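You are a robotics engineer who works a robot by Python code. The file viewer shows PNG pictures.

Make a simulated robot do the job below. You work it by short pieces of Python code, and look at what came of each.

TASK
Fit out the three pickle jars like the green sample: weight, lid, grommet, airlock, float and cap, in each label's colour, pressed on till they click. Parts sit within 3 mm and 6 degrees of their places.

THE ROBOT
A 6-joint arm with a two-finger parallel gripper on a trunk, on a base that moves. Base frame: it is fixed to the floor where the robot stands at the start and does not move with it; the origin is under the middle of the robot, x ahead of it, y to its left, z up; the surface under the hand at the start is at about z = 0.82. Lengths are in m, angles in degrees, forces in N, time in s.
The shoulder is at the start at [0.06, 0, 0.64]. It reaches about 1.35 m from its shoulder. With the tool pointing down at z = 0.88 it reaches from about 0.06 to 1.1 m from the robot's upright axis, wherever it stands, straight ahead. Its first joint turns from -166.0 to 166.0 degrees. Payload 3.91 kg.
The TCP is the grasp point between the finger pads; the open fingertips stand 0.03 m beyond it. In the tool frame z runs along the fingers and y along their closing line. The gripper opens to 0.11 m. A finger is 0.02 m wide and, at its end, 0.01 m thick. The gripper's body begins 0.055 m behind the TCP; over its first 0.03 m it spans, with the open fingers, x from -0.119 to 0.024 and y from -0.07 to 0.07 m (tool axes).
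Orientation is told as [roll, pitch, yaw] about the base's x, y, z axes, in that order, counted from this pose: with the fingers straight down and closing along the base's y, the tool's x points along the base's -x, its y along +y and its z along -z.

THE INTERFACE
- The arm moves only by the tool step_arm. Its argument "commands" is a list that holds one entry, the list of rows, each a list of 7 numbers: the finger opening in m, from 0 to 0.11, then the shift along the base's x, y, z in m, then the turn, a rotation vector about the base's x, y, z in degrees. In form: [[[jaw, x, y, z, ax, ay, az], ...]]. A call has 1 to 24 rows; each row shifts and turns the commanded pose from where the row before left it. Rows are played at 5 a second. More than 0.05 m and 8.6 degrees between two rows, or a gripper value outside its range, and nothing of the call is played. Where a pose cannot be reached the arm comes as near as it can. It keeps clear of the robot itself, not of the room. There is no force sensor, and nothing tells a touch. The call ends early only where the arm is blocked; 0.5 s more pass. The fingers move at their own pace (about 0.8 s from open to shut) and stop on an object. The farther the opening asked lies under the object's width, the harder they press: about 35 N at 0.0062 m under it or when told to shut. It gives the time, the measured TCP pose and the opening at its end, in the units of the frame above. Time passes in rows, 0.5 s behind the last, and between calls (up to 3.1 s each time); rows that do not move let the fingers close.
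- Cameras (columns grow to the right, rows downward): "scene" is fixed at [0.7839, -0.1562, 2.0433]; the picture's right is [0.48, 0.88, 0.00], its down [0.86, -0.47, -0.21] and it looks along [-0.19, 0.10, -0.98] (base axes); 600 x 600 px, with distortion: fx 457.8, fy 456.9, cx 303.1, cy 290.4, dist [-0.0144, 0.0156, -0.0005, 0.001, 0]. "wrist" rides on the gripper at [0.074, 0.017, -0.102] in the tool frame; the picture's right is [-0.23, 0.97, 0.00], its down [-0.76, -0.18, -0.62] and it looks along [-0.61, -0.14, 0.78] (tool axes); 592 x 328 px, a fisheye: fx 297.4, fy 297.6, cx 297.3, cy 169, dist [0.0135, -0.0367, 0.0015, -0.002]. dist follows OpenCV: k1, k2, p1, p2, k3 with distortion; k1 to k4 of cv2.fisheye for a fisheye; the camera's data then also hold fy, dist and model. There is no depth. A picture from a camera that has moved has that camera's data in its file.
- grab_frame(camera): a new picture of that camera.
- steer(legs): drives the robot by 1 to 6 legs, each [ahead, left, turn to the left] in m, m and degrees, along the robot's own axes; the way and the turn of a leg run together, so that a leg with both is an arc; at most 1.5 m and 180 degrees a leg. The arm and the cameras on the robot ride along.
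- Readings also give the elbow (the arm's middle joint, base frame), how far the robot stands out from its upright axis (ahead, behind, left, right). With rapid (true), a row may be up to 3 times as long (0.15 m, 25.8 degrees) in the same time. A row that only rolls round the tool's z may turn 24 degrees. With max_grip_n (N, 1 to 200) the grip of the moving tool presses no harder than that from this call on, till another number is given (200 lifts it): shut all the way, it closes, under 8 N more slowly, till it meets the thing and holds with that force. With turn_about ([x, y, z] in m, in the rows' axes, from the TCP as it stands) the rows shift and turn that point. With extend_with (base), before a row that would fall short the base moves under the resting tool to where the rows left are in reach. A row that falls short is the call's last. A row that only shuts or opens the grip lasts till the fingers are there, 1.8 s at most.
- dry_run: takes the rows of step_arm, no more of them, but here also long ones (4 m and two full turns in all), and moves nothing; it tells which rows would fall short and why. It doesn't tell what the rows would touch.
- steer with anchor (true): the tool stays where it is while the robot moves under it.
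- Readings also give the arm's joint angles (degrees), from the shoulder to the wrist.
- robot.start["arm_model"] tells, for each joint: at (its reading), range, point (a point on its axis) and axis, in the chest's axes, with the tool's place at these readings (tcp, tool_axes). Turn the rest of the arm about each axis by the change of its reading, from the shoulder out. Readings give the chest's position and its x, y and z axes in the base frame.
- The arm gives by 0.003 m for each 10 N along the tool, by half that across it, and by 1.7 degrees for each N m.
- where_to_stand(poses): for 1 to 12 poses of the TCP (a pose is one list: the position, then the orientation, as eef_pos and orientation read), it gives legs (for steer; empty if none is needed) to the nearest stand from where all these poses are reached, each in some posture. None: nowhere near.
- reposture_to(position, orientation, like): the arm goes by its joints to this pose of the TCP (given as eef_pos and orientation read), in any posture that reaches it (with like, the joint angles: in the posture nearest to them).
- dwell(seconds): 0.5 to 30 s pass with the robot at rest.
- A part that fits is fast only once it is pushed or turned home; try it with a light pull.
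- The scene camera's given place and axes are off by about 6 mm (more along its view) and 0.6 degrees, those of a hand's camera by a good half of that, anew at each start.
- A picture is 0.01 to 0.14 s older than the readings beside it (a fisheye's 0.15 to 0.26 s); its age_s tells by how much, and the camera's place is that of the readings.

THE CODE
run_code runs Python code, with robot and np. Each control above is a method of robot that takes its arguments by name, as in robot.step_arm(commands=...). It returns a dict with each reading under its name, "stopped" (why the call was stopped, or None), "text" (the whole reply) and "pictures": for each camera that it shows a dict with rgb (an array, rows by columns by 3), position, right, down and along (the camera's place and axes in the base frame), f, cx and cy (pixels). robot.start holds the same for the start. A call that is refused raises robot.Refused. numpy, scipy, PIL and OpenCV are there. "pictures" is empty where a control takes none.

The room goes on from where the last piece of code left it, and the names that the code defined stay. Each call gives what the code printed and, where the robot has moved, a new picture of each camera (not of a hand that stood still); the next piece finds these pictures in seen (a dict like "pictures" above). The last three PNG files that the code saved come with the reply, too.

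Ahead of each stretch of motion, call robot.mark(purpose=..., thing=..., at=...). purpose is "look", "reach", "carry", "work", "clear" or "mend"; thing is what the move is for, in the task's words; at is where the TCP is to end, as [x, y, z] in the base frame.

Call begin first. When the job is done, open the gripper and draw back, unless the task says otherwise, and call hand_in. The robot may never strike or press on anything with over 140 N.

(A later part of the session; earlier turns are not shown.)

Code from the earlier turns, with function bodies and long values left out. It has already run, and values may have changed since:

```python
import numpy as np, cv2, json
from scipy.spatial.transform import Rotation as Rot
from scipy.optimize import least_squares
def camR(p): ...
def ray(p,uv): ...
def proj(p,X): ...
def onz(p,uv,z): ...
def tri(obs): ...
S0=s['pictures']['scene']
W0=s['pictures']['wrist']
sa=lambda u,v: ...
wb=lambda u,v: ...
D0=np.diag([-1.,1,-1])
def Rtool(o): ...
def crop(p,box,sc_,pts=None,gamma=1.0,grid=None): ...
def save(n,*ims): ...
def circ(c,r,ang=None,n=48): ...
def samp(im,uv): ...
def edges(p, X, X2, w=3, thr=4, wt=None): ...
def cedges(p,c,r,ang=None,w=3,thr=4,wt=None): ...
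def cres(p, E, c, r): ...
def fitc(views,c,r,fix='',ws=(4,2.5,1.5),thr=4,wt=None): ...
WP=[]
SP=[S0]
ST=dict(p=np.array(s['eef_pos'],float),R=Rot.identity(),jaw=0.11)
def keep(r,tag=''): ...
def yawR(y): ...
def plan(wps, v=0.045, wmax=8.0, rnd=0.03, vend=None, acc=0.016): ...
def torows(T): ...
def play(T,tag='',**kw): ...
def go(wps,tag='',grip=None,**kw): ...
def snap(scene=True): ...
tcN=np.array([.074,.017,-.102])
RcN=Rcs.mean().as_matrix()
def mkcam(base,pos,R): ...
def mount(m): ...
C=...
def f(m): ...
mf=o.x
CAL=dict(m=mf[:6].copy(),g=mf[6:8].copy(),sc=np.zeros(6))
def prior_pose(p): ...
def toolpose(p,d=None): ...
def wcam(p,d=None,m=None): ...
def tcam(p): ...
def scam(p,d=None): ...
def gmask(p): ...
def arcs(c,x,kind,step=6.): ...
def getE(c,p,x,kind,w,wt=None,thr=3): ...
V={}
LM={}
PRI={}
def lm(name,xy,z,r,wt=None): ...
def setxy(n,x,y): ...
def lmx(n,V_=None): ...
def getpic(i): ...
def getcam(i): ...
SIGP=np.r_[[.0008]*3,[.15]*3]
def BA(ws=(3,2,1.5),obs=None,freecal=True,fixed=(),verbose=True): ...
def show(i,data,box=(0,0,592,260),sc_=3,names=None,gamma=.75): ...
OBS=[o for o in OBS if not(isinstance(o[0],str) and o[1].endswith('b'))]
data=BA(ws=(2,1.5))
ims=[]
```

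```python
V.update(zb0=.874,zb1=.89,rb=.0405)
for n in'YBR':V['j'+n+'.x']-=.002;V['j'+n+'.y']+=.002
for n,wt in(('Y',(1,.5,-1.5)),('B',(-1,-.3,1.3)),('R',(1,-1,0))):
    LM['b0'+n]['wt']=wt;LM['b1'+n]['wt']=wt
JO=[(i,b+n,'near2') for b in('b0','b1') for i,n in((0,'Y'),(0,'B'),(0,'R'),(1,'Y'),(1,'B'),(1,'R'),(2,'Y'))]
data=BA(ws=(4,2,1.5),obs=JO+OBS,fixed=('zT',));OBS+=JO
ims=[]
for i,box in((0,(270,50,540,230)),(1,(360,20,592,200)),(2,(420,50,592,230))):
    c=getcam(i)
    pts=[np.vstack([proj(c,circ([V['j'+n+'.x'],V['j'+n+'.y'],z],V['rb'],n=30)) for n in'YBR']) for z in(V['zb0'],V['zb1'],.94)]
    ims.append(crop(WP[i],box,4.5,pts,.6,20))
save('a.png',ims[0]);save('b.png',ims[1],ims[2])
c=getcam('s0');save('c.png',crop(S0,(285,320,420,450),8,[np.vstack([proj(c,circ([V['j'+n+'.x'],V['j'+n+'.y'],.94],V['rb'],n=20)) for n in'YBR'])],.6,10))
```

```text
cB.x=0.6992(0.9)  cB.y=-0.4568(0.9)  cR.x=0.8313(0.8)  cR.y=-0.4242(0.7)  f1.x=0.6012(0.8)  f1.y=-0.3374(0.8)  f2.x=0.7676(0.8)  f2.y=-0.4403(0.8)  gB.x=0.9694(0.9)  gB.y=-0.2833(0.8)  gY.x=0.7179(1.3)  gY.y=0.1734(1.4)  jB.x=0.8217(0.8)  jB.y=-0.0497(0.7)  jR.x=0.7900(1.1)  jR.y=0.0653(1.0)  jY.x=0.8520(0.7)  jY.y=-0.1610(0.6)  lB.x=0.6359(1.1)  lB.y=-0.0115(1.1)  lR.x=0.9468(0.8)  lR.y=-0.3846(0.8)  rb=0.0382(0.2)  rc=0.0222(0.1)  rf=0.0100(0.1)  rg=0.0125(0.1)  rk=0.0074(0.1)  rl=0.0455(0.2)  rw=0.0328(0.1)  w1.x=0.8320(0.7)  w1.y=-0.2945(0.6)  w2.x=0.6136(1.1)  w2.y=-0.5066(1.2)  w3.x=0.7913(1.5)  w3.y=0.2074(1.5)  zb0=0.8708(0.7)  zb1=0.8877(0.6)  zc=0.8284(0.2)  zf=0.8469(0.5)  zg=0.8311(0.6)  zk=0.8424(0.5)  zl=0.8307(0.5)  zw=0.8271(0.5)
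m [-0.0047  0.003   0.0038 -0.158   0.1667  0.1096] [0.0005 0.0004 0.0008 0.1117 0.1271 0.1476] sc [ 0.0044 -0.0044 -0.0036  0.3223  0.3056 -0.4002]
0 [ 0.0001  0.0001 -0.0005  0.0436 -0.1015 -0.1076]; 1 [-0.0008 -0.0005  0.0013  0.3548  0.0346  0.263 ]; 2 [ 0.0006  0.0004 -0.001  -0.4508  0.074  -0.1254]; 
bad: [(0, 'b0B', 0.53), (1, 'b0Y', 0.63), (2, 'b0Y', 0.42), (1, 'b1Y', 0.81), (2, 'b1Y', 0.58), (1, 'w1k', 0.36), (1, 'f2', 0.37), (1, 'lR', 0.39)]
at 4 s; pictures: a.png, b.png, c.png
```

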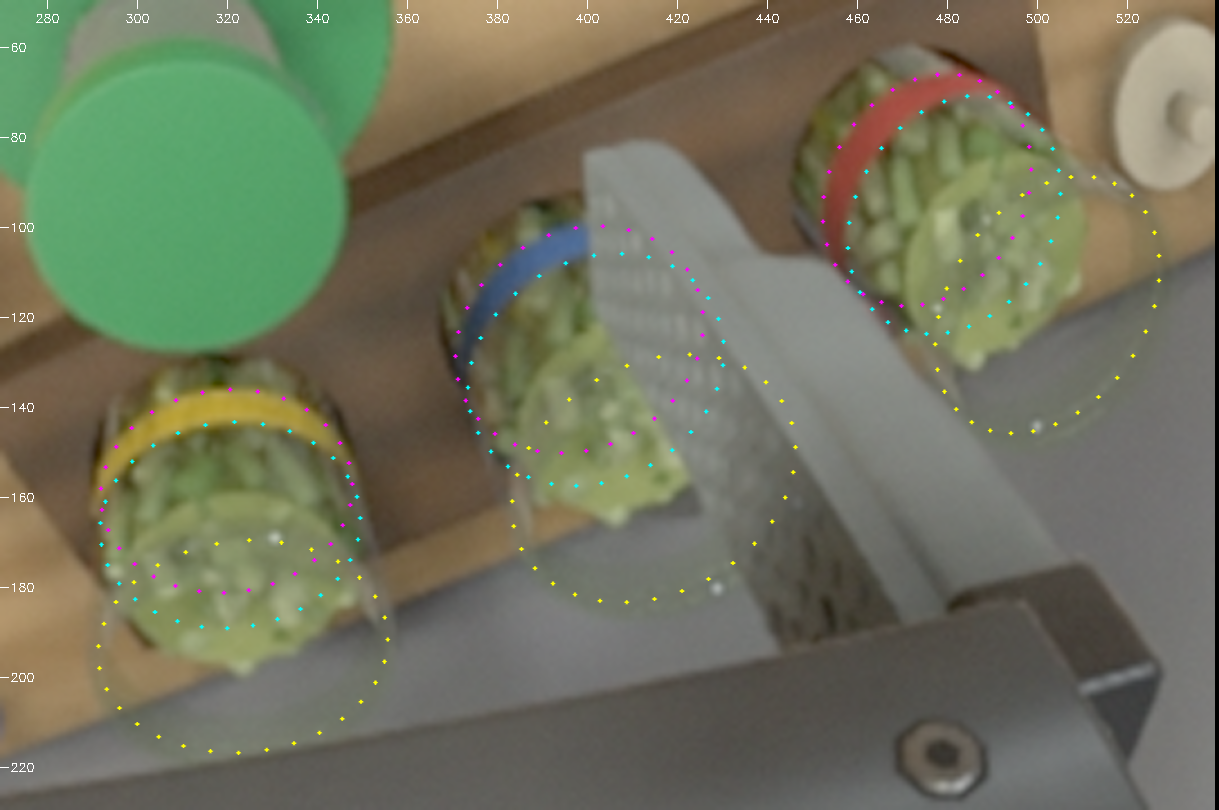

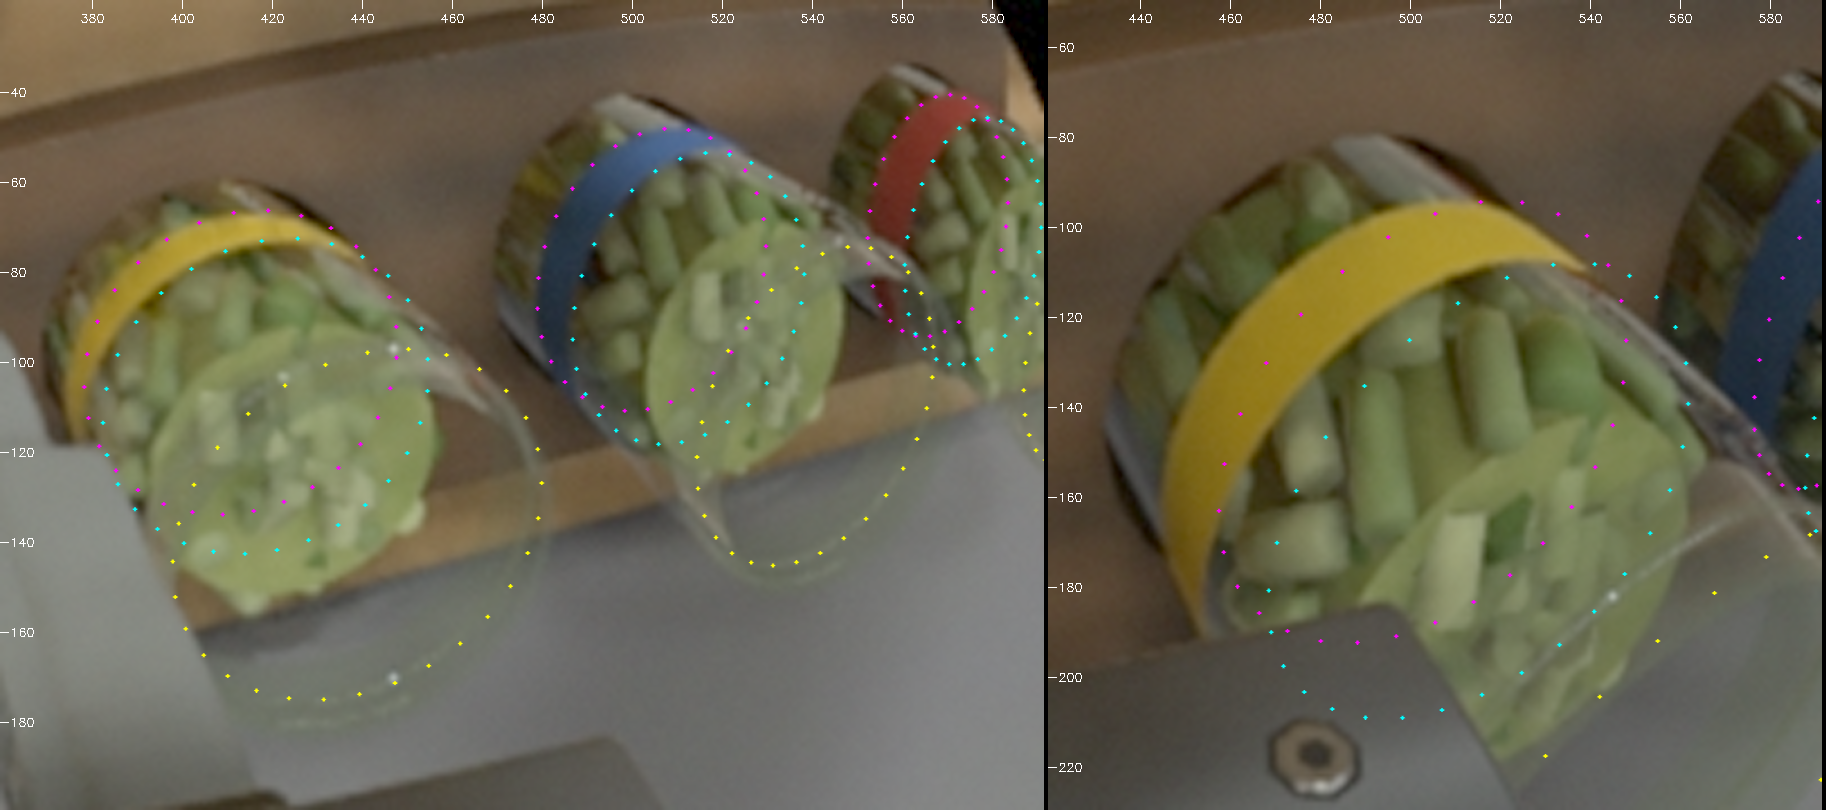

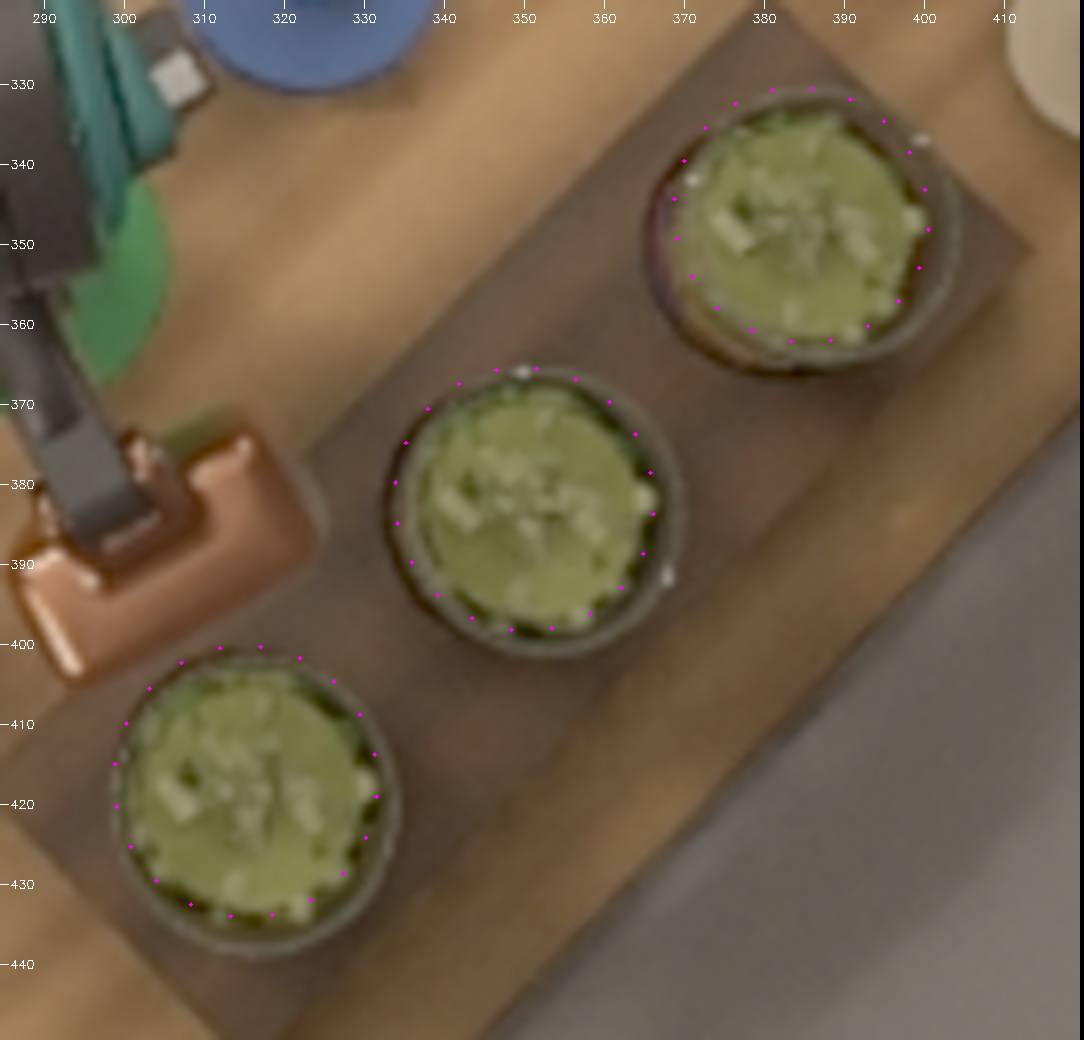

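```python
OBS=[o for o in OBS if o not in JO]
for p in WP:p['d']=np.zeros(6)
data=BA(ws=(3,1.5),verbose=False)
man={(0,'b0Y'):[(293,153),(303,141.5),(320,136),(335,139),(346,149)],(0,'b1Y'):[(295,158),(305,148),(321,144),(336,147)],
(1,'b0Y'):[(374,104),(380,88),(393,75),(410,67.5),(424,68)],(1,'b1Y'):[(380,107),(387,92),(400,80),(415,74),(428,74)],
(2,'b0Y'):[(445.5,160),(451,135),(466,113.5),(486,100),(508,94.3),(522,98)],(2,'b1Y'):[(455,165),(462,142),(478,123),(498,111),(520,107.5)],
(0,'b0B'):[(372,125),(378,111),(388,103),(397,100)],(0,'b1B'):[(376,124),(384,113),(397,107)],(1,'b0B'):[(479,88),(482,70),(491,56.5),(503,48.5),(513,48)],(1,'b1B'):[(485,88),(488,73),(498,59.5),(510,53.5)],
(0,'b0R'):[(452.5,97),(455,84),(464,72),(478,66),(488,67)],(0,'b1R'):[(457.5,97),(461,85),(470,75),(483,70.5)],(1,'b0R'):[(552.5,72),(554,58),(560,46),(570,40)],(1,'b1R'):[(560,72),(562,59),(568,49)]}
cams={i:getcam(i) for i in range(3)}
def f(x):
    return np.concatenate([cres(cams[i],np.array(E,float),np.r_[x[2*'YBR'.index(n[2]):][:2],x[6+int(n[1])]],x[8]) for (i,n),E in man.items()])
o=least_squares(f,[V['j'+n+a] for n in'YBR' for a in('.x','.y')]+[.87,.888,.04],x_scale=.001);print(o.x,np.abs(o.fun).mean())
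for k,v in zip(['j'+n+a for n in'YBR' for a in('.x','.y')]+['zb0','zb1','rb'],o.x):V[k]=v
data=BA(ws=(2,1.5),obs=JO+OBS);OBS+=JO
def jarviews(z,rs):
    ims=[]
    for i,box in((0,(270,50,540,230)),(1,(360,20,592,200)),(2,(420,50,592,230))):
        c=getcam(i)
        pts=[np.vstack([proj(c,circ([V['j'+n+'.x'],V['j'+n+'.y'],z_],r_,n=30)) for n in'YBR']) for z_,r_ in((V['zb0'],V['rb']),(V['zb1'],V['rb']),(z,rs))]
        ims.append(crop(WP[i],box,4.5,pts,.6,20))
    save('a.png',ims[0]);save('b.png',ims[1],ims[2])
    c=getcam('s0');save('c.png',crop(S0,(285,320,420,450),8,[np.vstack([proj(c,circ([V['j'+n+'.x'],V['j'+n+'.y'],z],rs,n=20)) for n in'YBR'])],.6,10))
jarviews(.938,V['rb'])
```

```text
[ 0.859  -0.1618  0.8269 -0.045   0.7943  0.0723  0.8602  0.8749  0.0386] 0.7005526187081954
cB.x=0.6994(1.0)  cB.y=-0.4573(1.1)  cR.x=0.8320(1.0)  cR.y=-0.4247(0.9)  f1.x=0.6011(0.9)  f1.y=-0.3372(0.9)  f2.x=0.7678(0.9)  f2.y=-0.4401(0.9)  gB.x=0.9707(1.3)  gB.y=-0.2844(0.8)  gY.x=0.7179(1.4)  gY.y=0.1745(1.7)  jB.x=0.8267(1.0)  jB.y=-0.0453(0.8)  jR.x=0.7948(1.2)  jR.y=0.0711(1.2)  jY.x=0.8589(0.9)  jY.y=-0.1618(0.6)  lB.x=0.6357(1.1)  lB.y=-0.0109(1.2)  lR.x=0.9479(1.3)  lR.y=-0.3854(0.9)  rb=0.0405(0.2)  rc=0.0222(0.1)  rf=0.0100(0.1)  rg=0.0123(0.1)  rk=0.0075(0.1)  rl=0.0451(0.2)  rw=0.0328(0.2)  w1.x=0.8328(0.9)  w1.y=-0.2948(0.6)  w2.x=0.6137(1.1)  w2.y=-0.5068(1.3)  w3.x=0.7913(1.5)  w3.y=0.2080(1.9)  zT=0.8173(1.5)  zb0=0.8642(1.3)  zb1=0.8813(1.3)  zc=0.8284(1.5)  zf=0.8477(1.4)  zg=0.8308(1.5)  zk=0.8424(1.4)  zl=0.8313(1.6)  zw=0.8275(1.4)
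m [-0.004   0.0029  0.0038 -0.2146 -0.0829  0.1203] [0.0006 0.0004 0.0009 0.1082 0.1257 0.1474] sc [-0.001  -0.0038 -0.0014  0.2982  0.0369 -0.396 ]
0 [-0.0007  0.0004 -0.0002 -0.0435 -0.0382 -0.0632]; 1 [ 0.0004 -0.0001 -0.0007 -0.0271  0.0562 -0.0026]; 2 [ 0.0003 -0.0003  0.0009  0.0546 -0.0141  0.0684]; 
bad: [(0, 'w1k', 0.48)]
at 4 s; pictures: a.png, b.png, c.png
```

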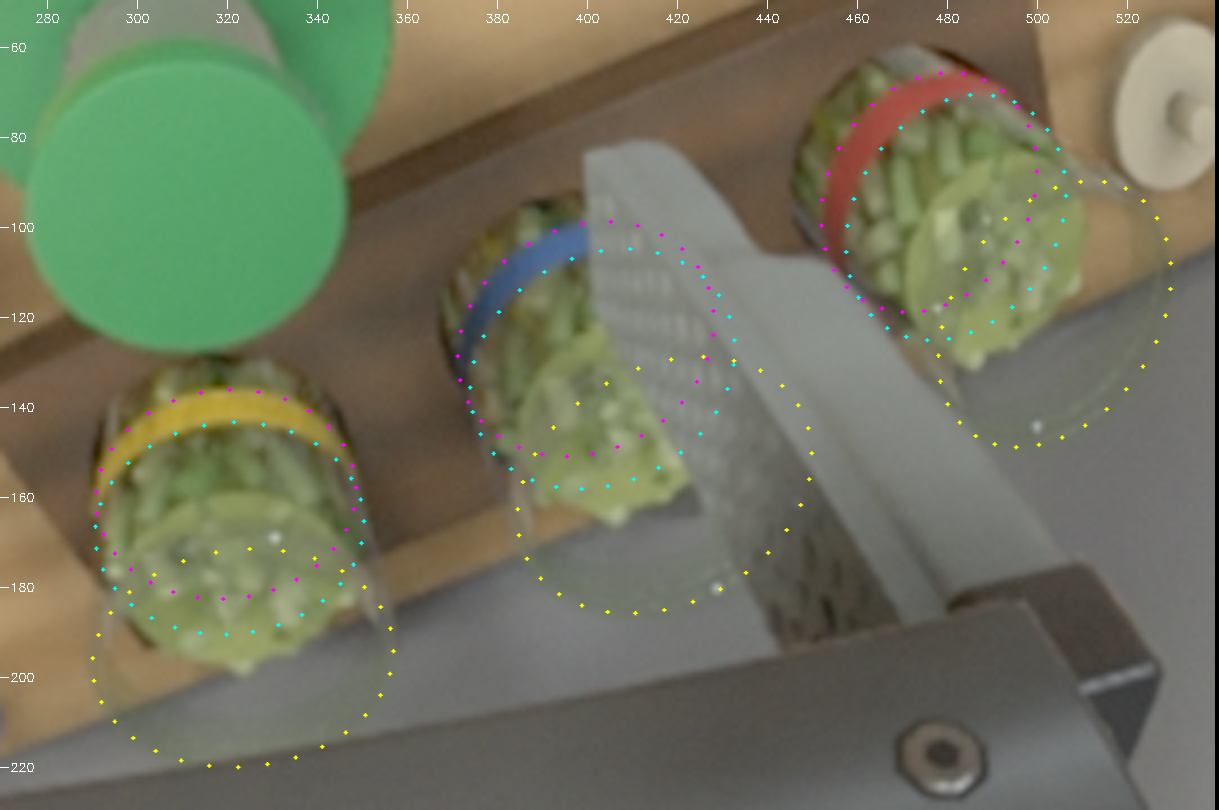

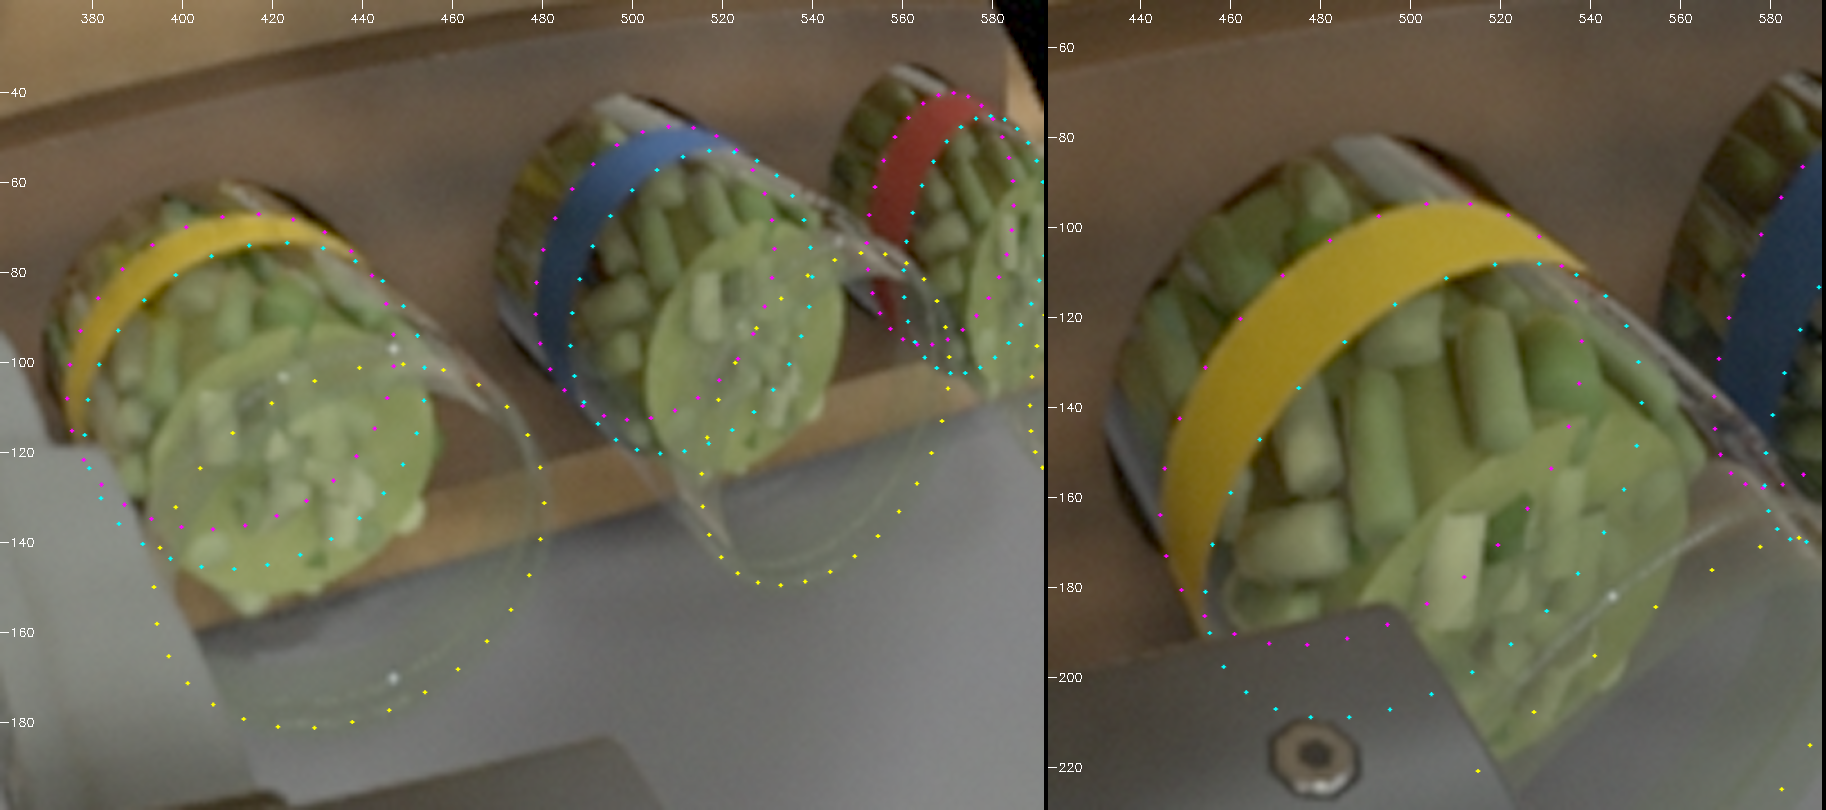

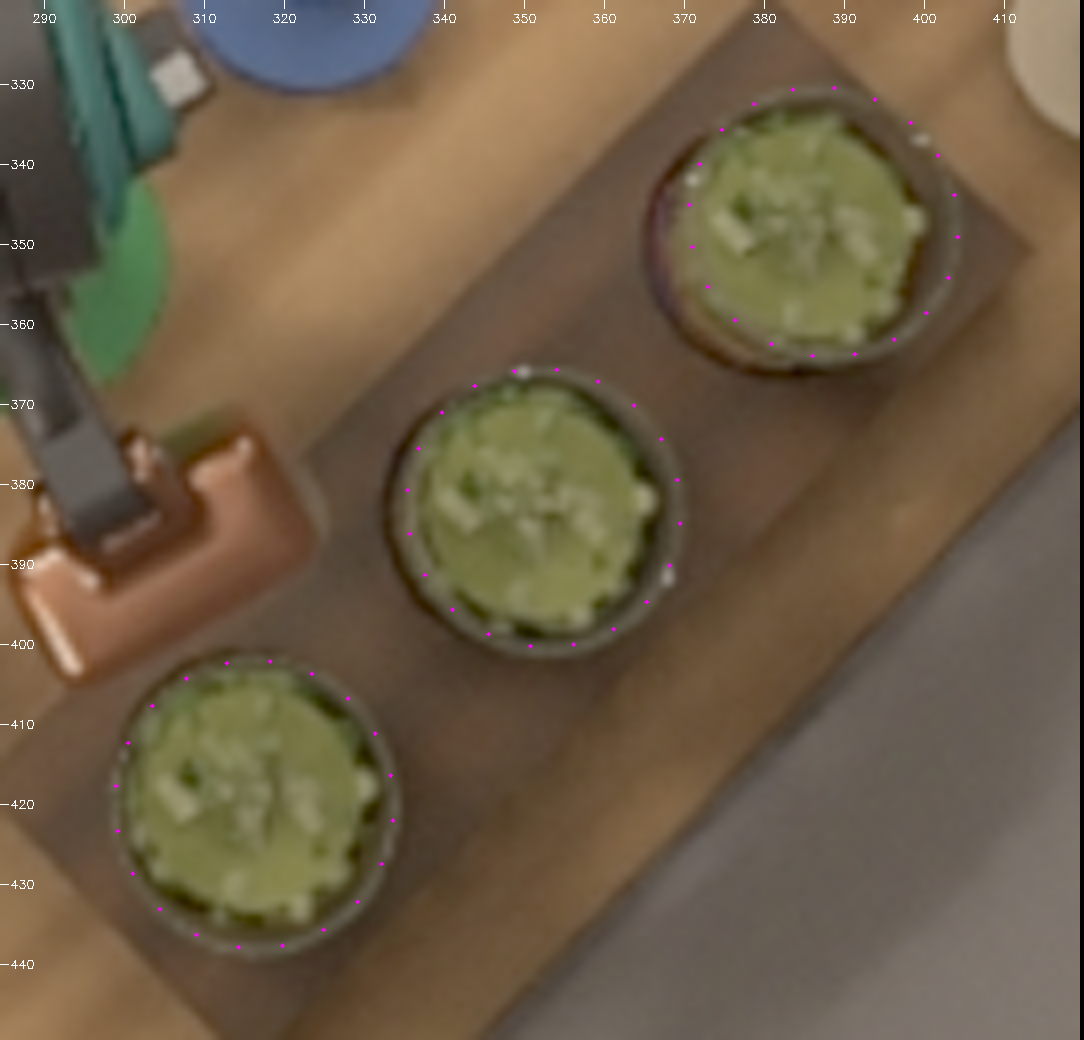

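```python
def off(i=-1): return toolpose(WP[i])[0]-WP[i]['e']['cp']
def XY(n,z):return np.array([V[n+'.x'],V[n+'.y'],z])
def grip(j,tag='grip',n=None):
    return play([(ST['p'].copy(),ST['R'],j)],tag,**({} if n is None else dict(max_grip_n=n)))
print([off(i) for i in range(3)])
o_=off()
robot.mark(purpose='reach',thing='weight',at=list(XY('w1',.860)))
go([(XY('w1',.860)-o_,12,.034)],'w1 down',vend=.008)
grip(0.0)
p=snap()
robot.mark(purpose='carry',thing='weight',at=list(XY('jY',.955)))
go([(XY('w1',1.0)-o_,),(XY('jY',1.003)-o_,15)],'w1 over jar',rnd=.04);p=snap()
save('a.png',crop(WP[-2],(180,20,420,220),4,None,.75,20),crop(p,(180,0,420,220),4,None,.75,20))
```

```text
[array([-0.0016,  0.0003, -0.0002]), array([-0.0013, -0.0001,  0.0004]), array([-0.0014, -0.0014,  0.0017])]
[2] w1 down t=5.5 rows=4 pos=[ 0.8335 -0.2943  0.8614] dev_mm=[-0.7 -0.9  3.1] ori=[ 0.   0.2 11.9] w=0.0341 j=[20.9, 23.8, 0.0, 80.8, -0.1, 75.2, -32.7] 
[2] grip t=6.0 rows=1 pos=[ 0.832  -0.2932  0.8612] dev_mm=[-2.2  0.2  2.9] ori=[-0.1  0.1 11.9] w=0.0146 j=[20.9, 23.7, 0.0, 81.0, 0.0, 75.1, -32.7] 
pic 3 cam in tool [ 0.0744  0.0161 -0.1026] [-0.16  0.14  0.06]
[3] w1 over jar t=8.2 rows=8 pos=[ 0.8549 -0.1653  1.0026] dev_mm=[-5.4 -4.9  1.3] ori=[ 1.7 -2.6 13.7] w=0.0145 j=[12.2, 20.8, 0.0, 70.6, 2.5, 86.8, -26.1] 
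pic 4 cam in tool [ 0.0737  0.0186 -0.103 ] [-0.01  0.3   0.08]
at 8 s; pictures: scene, wrist, a.png
```

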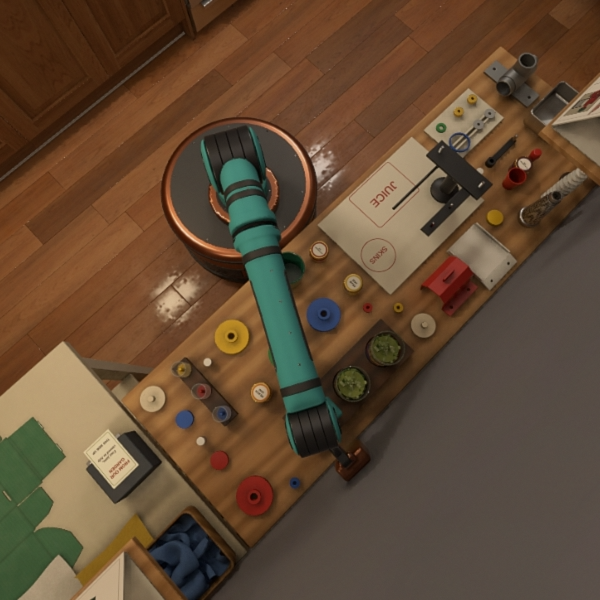

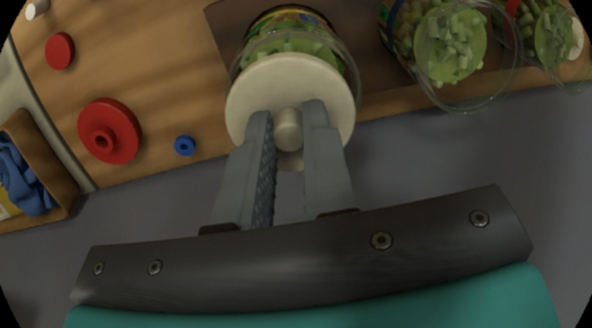

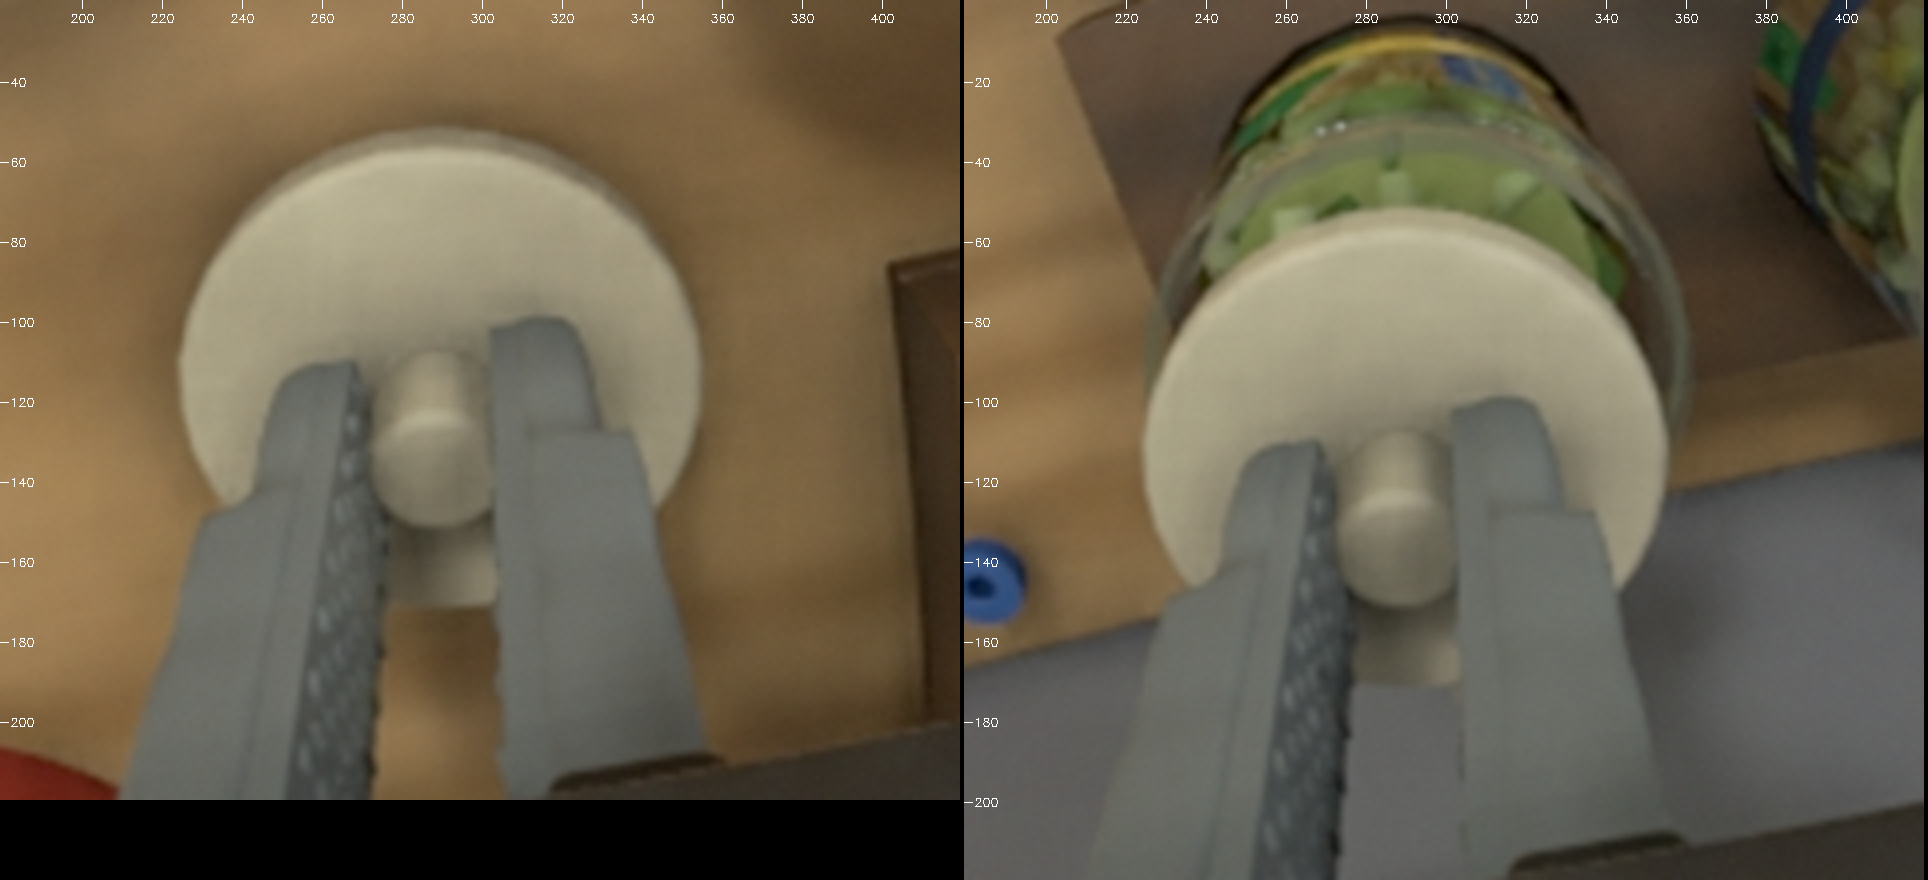

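```python
NW=np.array([np.cos(np.radians(15.3)),np.sin(np.radians(15.3)),0]);TW=np.array([-NW[1],NW[0],0])
robot.mark(purpose='mend',thing='weight',at=list(ST['p']-.035*NW))
go([(ST['p']-.035*NW,)],'off wall');p=snap()
c=getcam('s0')
for uv in[(250,547),(346,450),(420,373),(470,322),(545,244)]:
    X=onz(c,uv,.8175)[0];print(X,X@NW)
for i,uvs in((0,[(240,223),(285,209),(515,115)]),(1,[(240,200.5),(340,176),(410,159),(480,141.5)])):
    for uv in uvs:X=onz(getcam(i),uv,.8175)[0];print(i,X,X@NW)
for n in 'jY jB jR gB lR w3 gY cY cR w1'.split():print(n,XY(n,0)@NW,XY(n,0)@TW)
save('a.png',crop(SP[-2],(260,380,400,520),6,None,.6,10),crop(SP[-1],(260,380,400,520),6,None,.6,10))
save('b.png',crop(SP[-1],(0,0,600,600),2.5,None,.55,50))
```

```text
[4] off wall t=9.4 rows=3 pos=[ 0.8257 -0.1695  1.0028] dev_mm=[-0.8  0.1  1.5] ori=[-0.1  0.3 15.2] w=0.0145 j=[12.5, 18.3, 0.0, 74.2, -0.2, 87.3, -27.7] 
pic 5 cam in tool [ 0.0746  0.0163 -0.1023] [0.01 0.16 0.08]
[ 1.0502 -0.452   0.8175] 0.8936883291055221
[ 0.9686 -0.1326  0.8175] 0.8993157688295157
[0.8962 0.1357 0.8175] 0.9002888952299841
[0.8469 0.3267 0.8175] 0.9030594413307823
[0.7646 0.6342 0.8175] 0.9048397541198822
0 [ 1.0071 -0.3432  0.8175] 0.8807928744483786
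0 [ 0.988  -0.2473  0.8175] 0.8877434083537604
0 [0.8733 0.1898 0.8175] 0.8924115845547332
1 [ 1.029  -0.375   0.8175] 0.893599963451103
1 [ 0.9899 -0.2287  0.8175] 0.8944882056129688
1 [ 0.9658 -0.1317  0.8175] 0.8967742133690205
1 [ 0.9395 -0.0243  0.8175] 0.8997672384141432
jY 0.7857479764495002 -0.3826964700817821
jB 0.7854536505655964 -0.2618106721828949
jR 0.7853592507122082 -0.14112328337376145
gB 0.8612900355980667 -0.5304431305548115
lR 0.8126149610037927 -0.6219137915762515
w3 0.8181769215883432 -0.00817255772994827
gY 0.7384974636015132 -0.021157977192951295
cY 0.748254372117353 0.3593936763595957
cR 0.6904023900115601 -0.6291919277314934
w1 0.7254605559344527 -0.5040848601369643
at 9 s; pictures: scene, wrist, a.png, b.png
```

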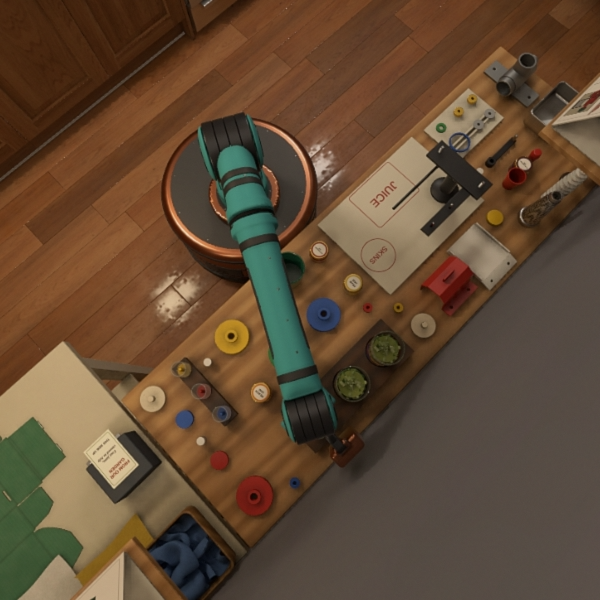

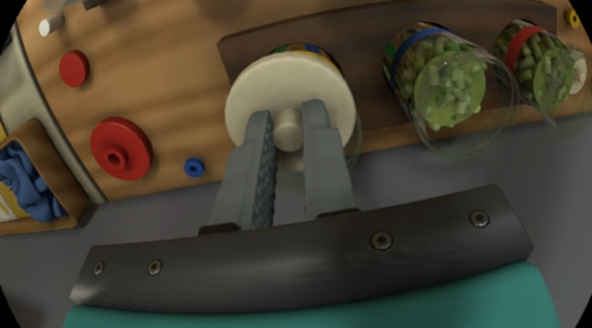

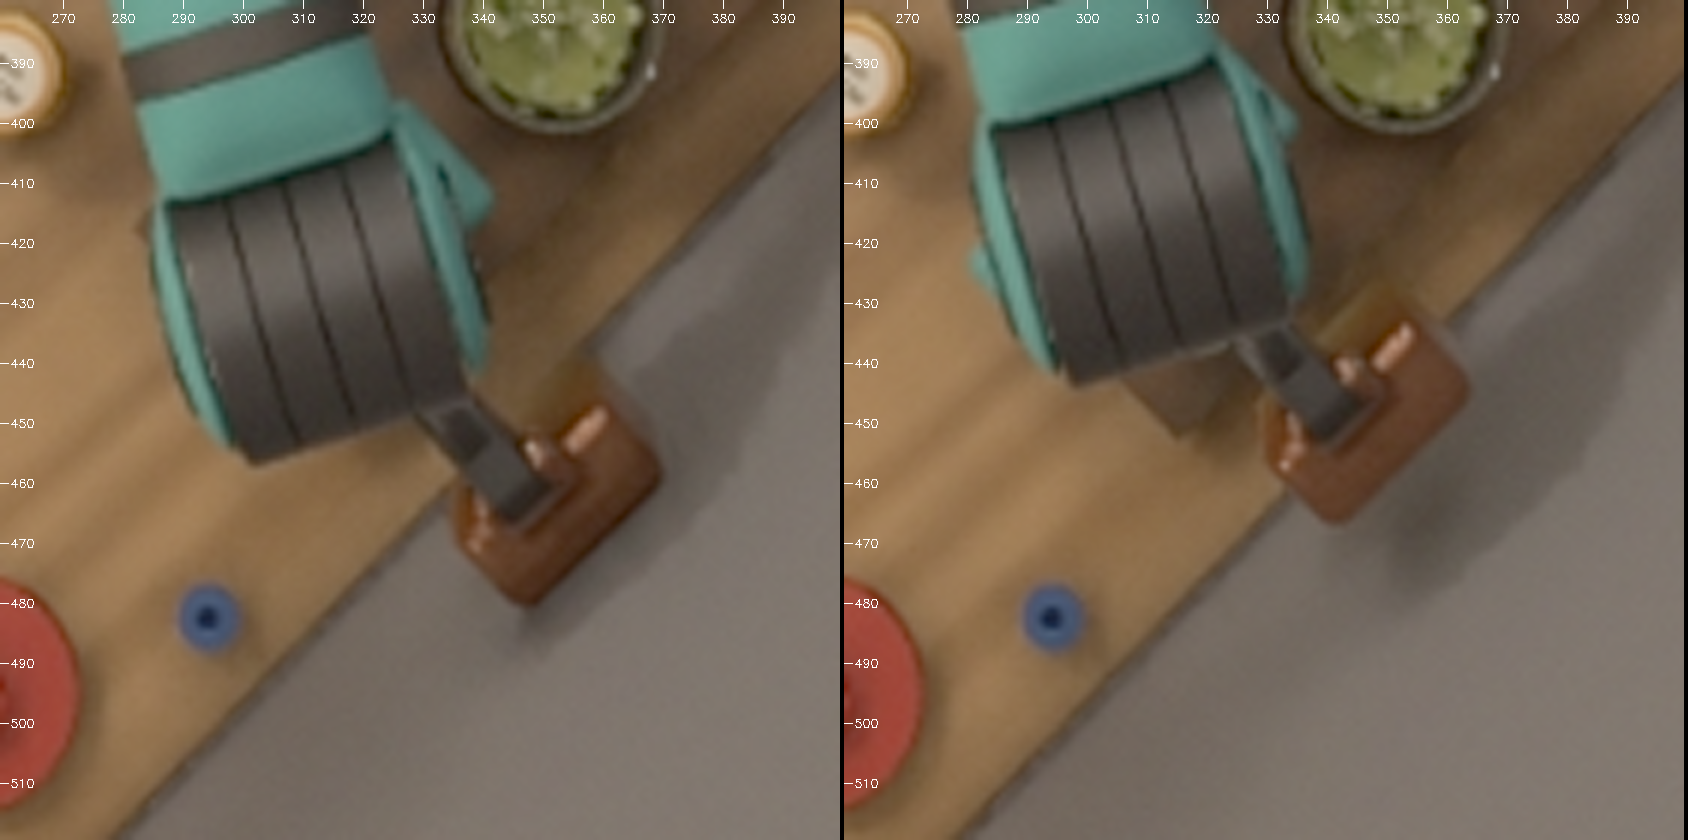

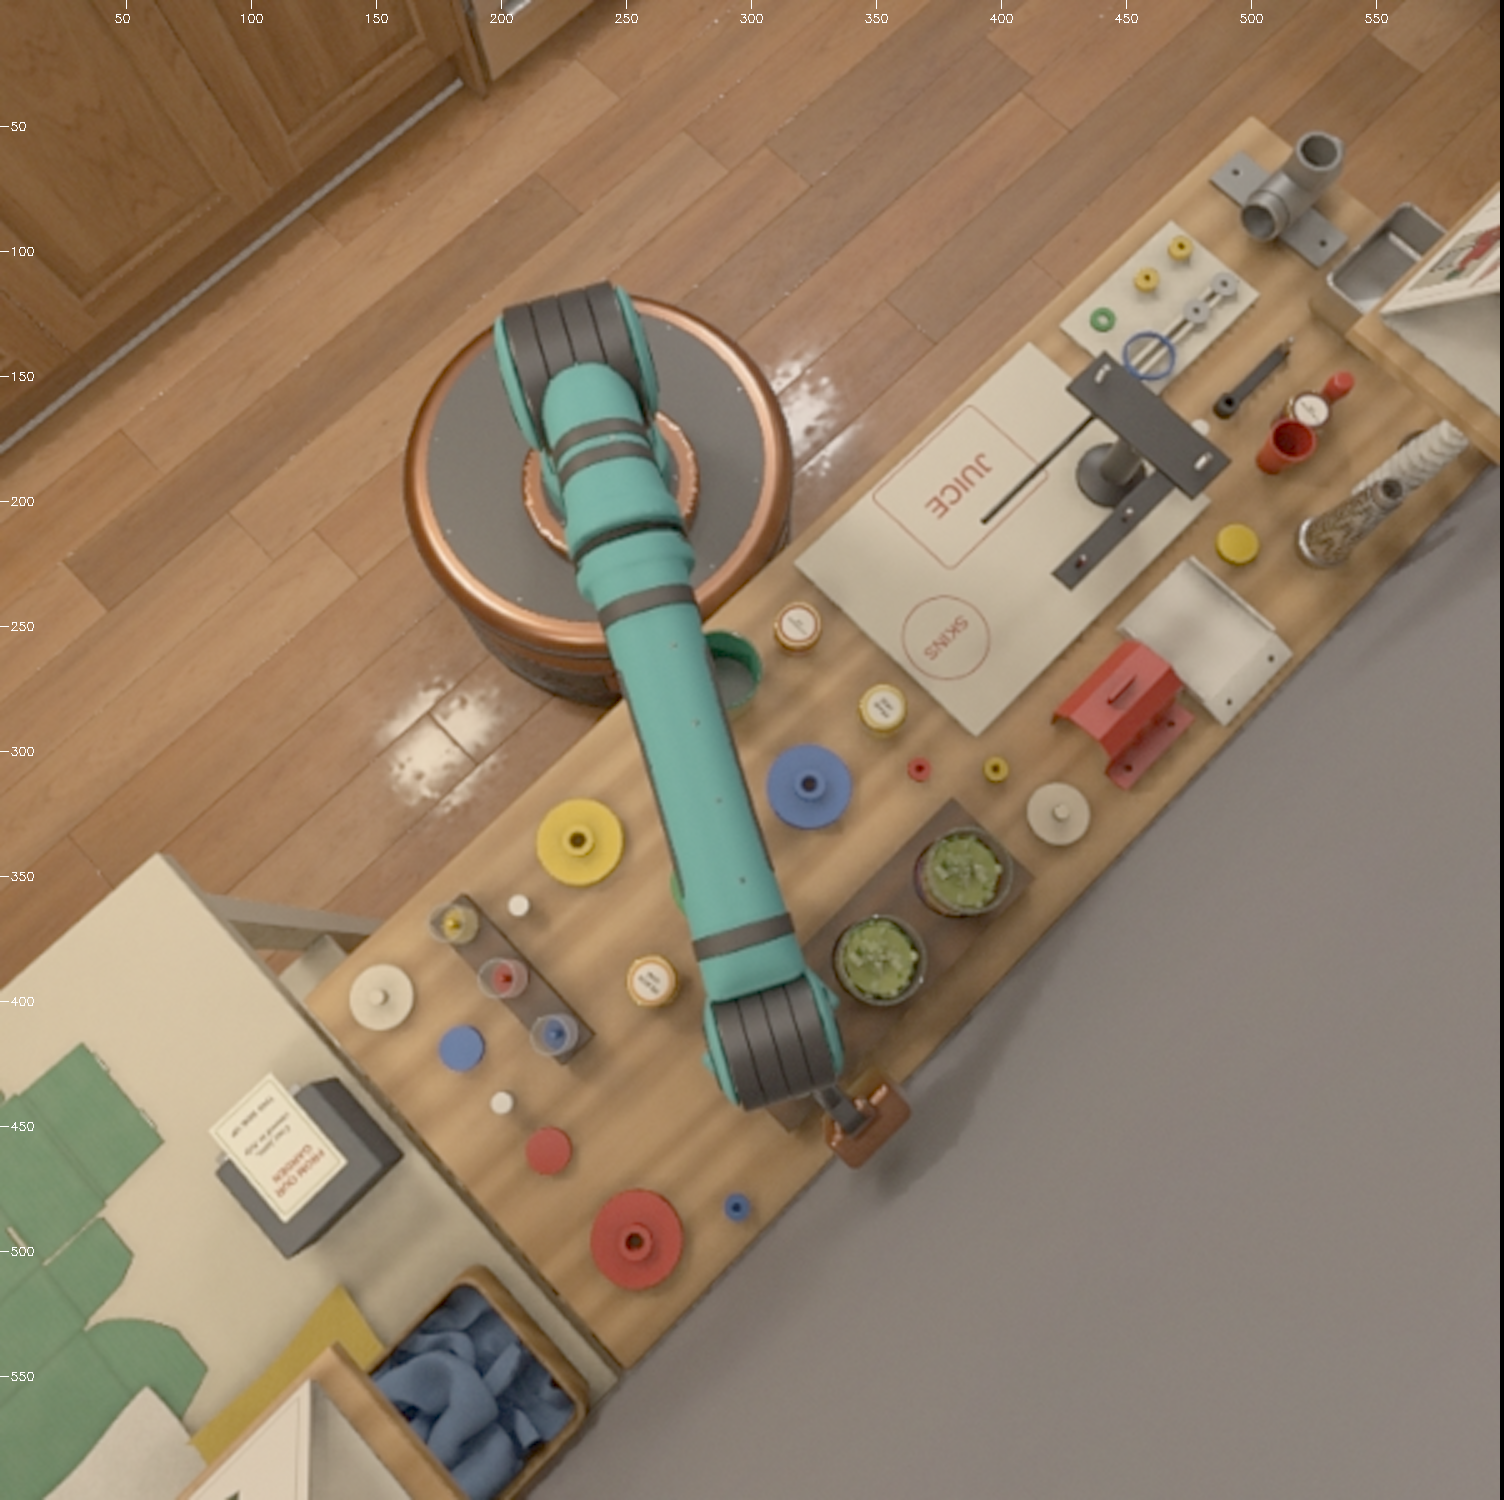

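```python
def boxpts(x0,x1,y0,y1,z0,z1,d=.008):
    g=[np.linspace(a,b,max(2,int(np.ceil((b-a)/d))+1)) for a,b in((x0,x1),(y0,y1),(z0,z1))]
    G=np.stack(np.meshgrid(*g,indexing='ij'),-1);m=np.ones(G.shape[:3],bool);m[1:-1,1:-1,1:-1]=False
    return G[m]
HB=dict(body=np.vstack([boxpts(-.03,.024,-.07,.07,-.085,-.055),boxpts(-.04,.04,-.07,.07,-.135,-.085)]),
 bracket=boxpts(-.119,-.024,-.04,.04,-.13,-.055),cam=boxpts(.03,.092,-.003,.04,-.125,-.08),
 wrist=np.vstack([circ((0,0,z),.055,n=24) for z in np.arange(-.27,-.13,.02)]))
def handpts(w):
    H=dict(HB);f=np.vstack([boxpts(-.01,.01,w/2,w/2+.011,.012,.03,.005),boxpts(-.01,.01,w/2,w/2+.02,-.055,.012)]);H['fingers']=np.vstack([f,f*[1,-1,1]]);return H
WALL=.897
OB={}
def addob(n,x,y,r,z):OB[n]=(x,y,r,z)
for n in'YBR':addob('j'+n,V['j'+n+'.x'],V['j'+n+'.y'],.041,.938)
addob('smp',.678,-.146,.046,.95);addob('smptop',.678,-.146,.023,1.042);addob('jam',.735,-.255,.026,.862)
addob('aY',.588,-.399,.022,.92);addob('aR',.661,-.379,.022,.92);addob('aB',.734,-.359,.022,.92)
def clear(T,held=None,skip=(),lim=.02):
    worst={}
    for k,(q,R,j) in enumerate(T):
        M=R.as_matrix()@D0;H=handpts(max(j,held[3]) if held is not None else j)
        if held is not None:H['held']=np.vstack([circ((0,0,z),held[0],n=24) for z in np.linspace(held[1],held[2],4)])
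        for hn,P_ in H.items():
            X=q+P_@M.T;ds={'wall':WALL-(X@NW).max()}
            if hn not in('fingers','held'):ds['table']=X[:,2].min()-.8175
            for n,(x,y,r_,z) in OB.items():
                if n in skip or np.hypot(x-q[0],y-q[1])>.35:continue
                a=np.hypot(X[:,0]-x,X[:,1]-y)-r_;b=X[:,2]-z
                ds[n]=np.where((a>0)&(b>0),np.hypot(a,b),np.maximum(a,b)).min()
            for n,d in ds.items():
                if d<lim and d<worst.get((hn,n),(9,))[0]:worst[(hn,n)]=(round(float(d),4),k)
    return worst
def dense(T):
    out=[];a=(ST['p'],ST['R'],ST['jaw'])
    for b in T:
        for t in(.5,1):out.append((a[0]+(b[0]-a[0])*t,Rot.from_rotvec((b[1]*a[1].inv()).as_rotvec()*t)*a[1],a[2]+(b[2]-a[2])*t))
        a=b
    return out
def sgo(wps,tag='',held=None,skip=(),need=.006,**kw):
    T=plan(wps,**kw);w=clear(dense(T),held,skip);print('clearance',w)
    assert all(v[0]>=need for v in w.values()),'too close'
    return play(T,tag)
YJ=-74.7
o_=off();print(o_)
robot.mark(purpose='carry',thing='weight',at=list(XY('jY',.95)))
tgt=XY('jY',.998)-o_
sgo([(ST['p']+.008*NW,-35),(tgt,YJ)],'w1 over jar',held=(.033,.018,.043,.015));p=snap()
save('a.png',crop(p,(150,0,450,220),5,None,.75,20))
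save('b.png',crop(SP[-1],(240,360,400,520),6,None,.6,10))
```

```text
[-0.001  -0.0003  0.0017]
clearance {('bracket', 'wall'): (0.0157, 7), ('held', 'jY'): (0.0153, 27)}
[5] w1 over jar t=12.8 rows=14 pos=[ 0.8588 -0.1614  0.9971] dev_mm=[-1.1  0.   0.8] ori=[ -0.1   0.1 -74.7] w=0.0145 j=[11.5, 21.6, 0.0, 69.9, 0.0, 88.5, 63.1] 
pic 6 cam in tool [ 0.0742  0.0164 -0.102 ] [ 0.13  0.19 -0.03]
at 13 s; pictures: scene, wrist, a.png, b.png
```

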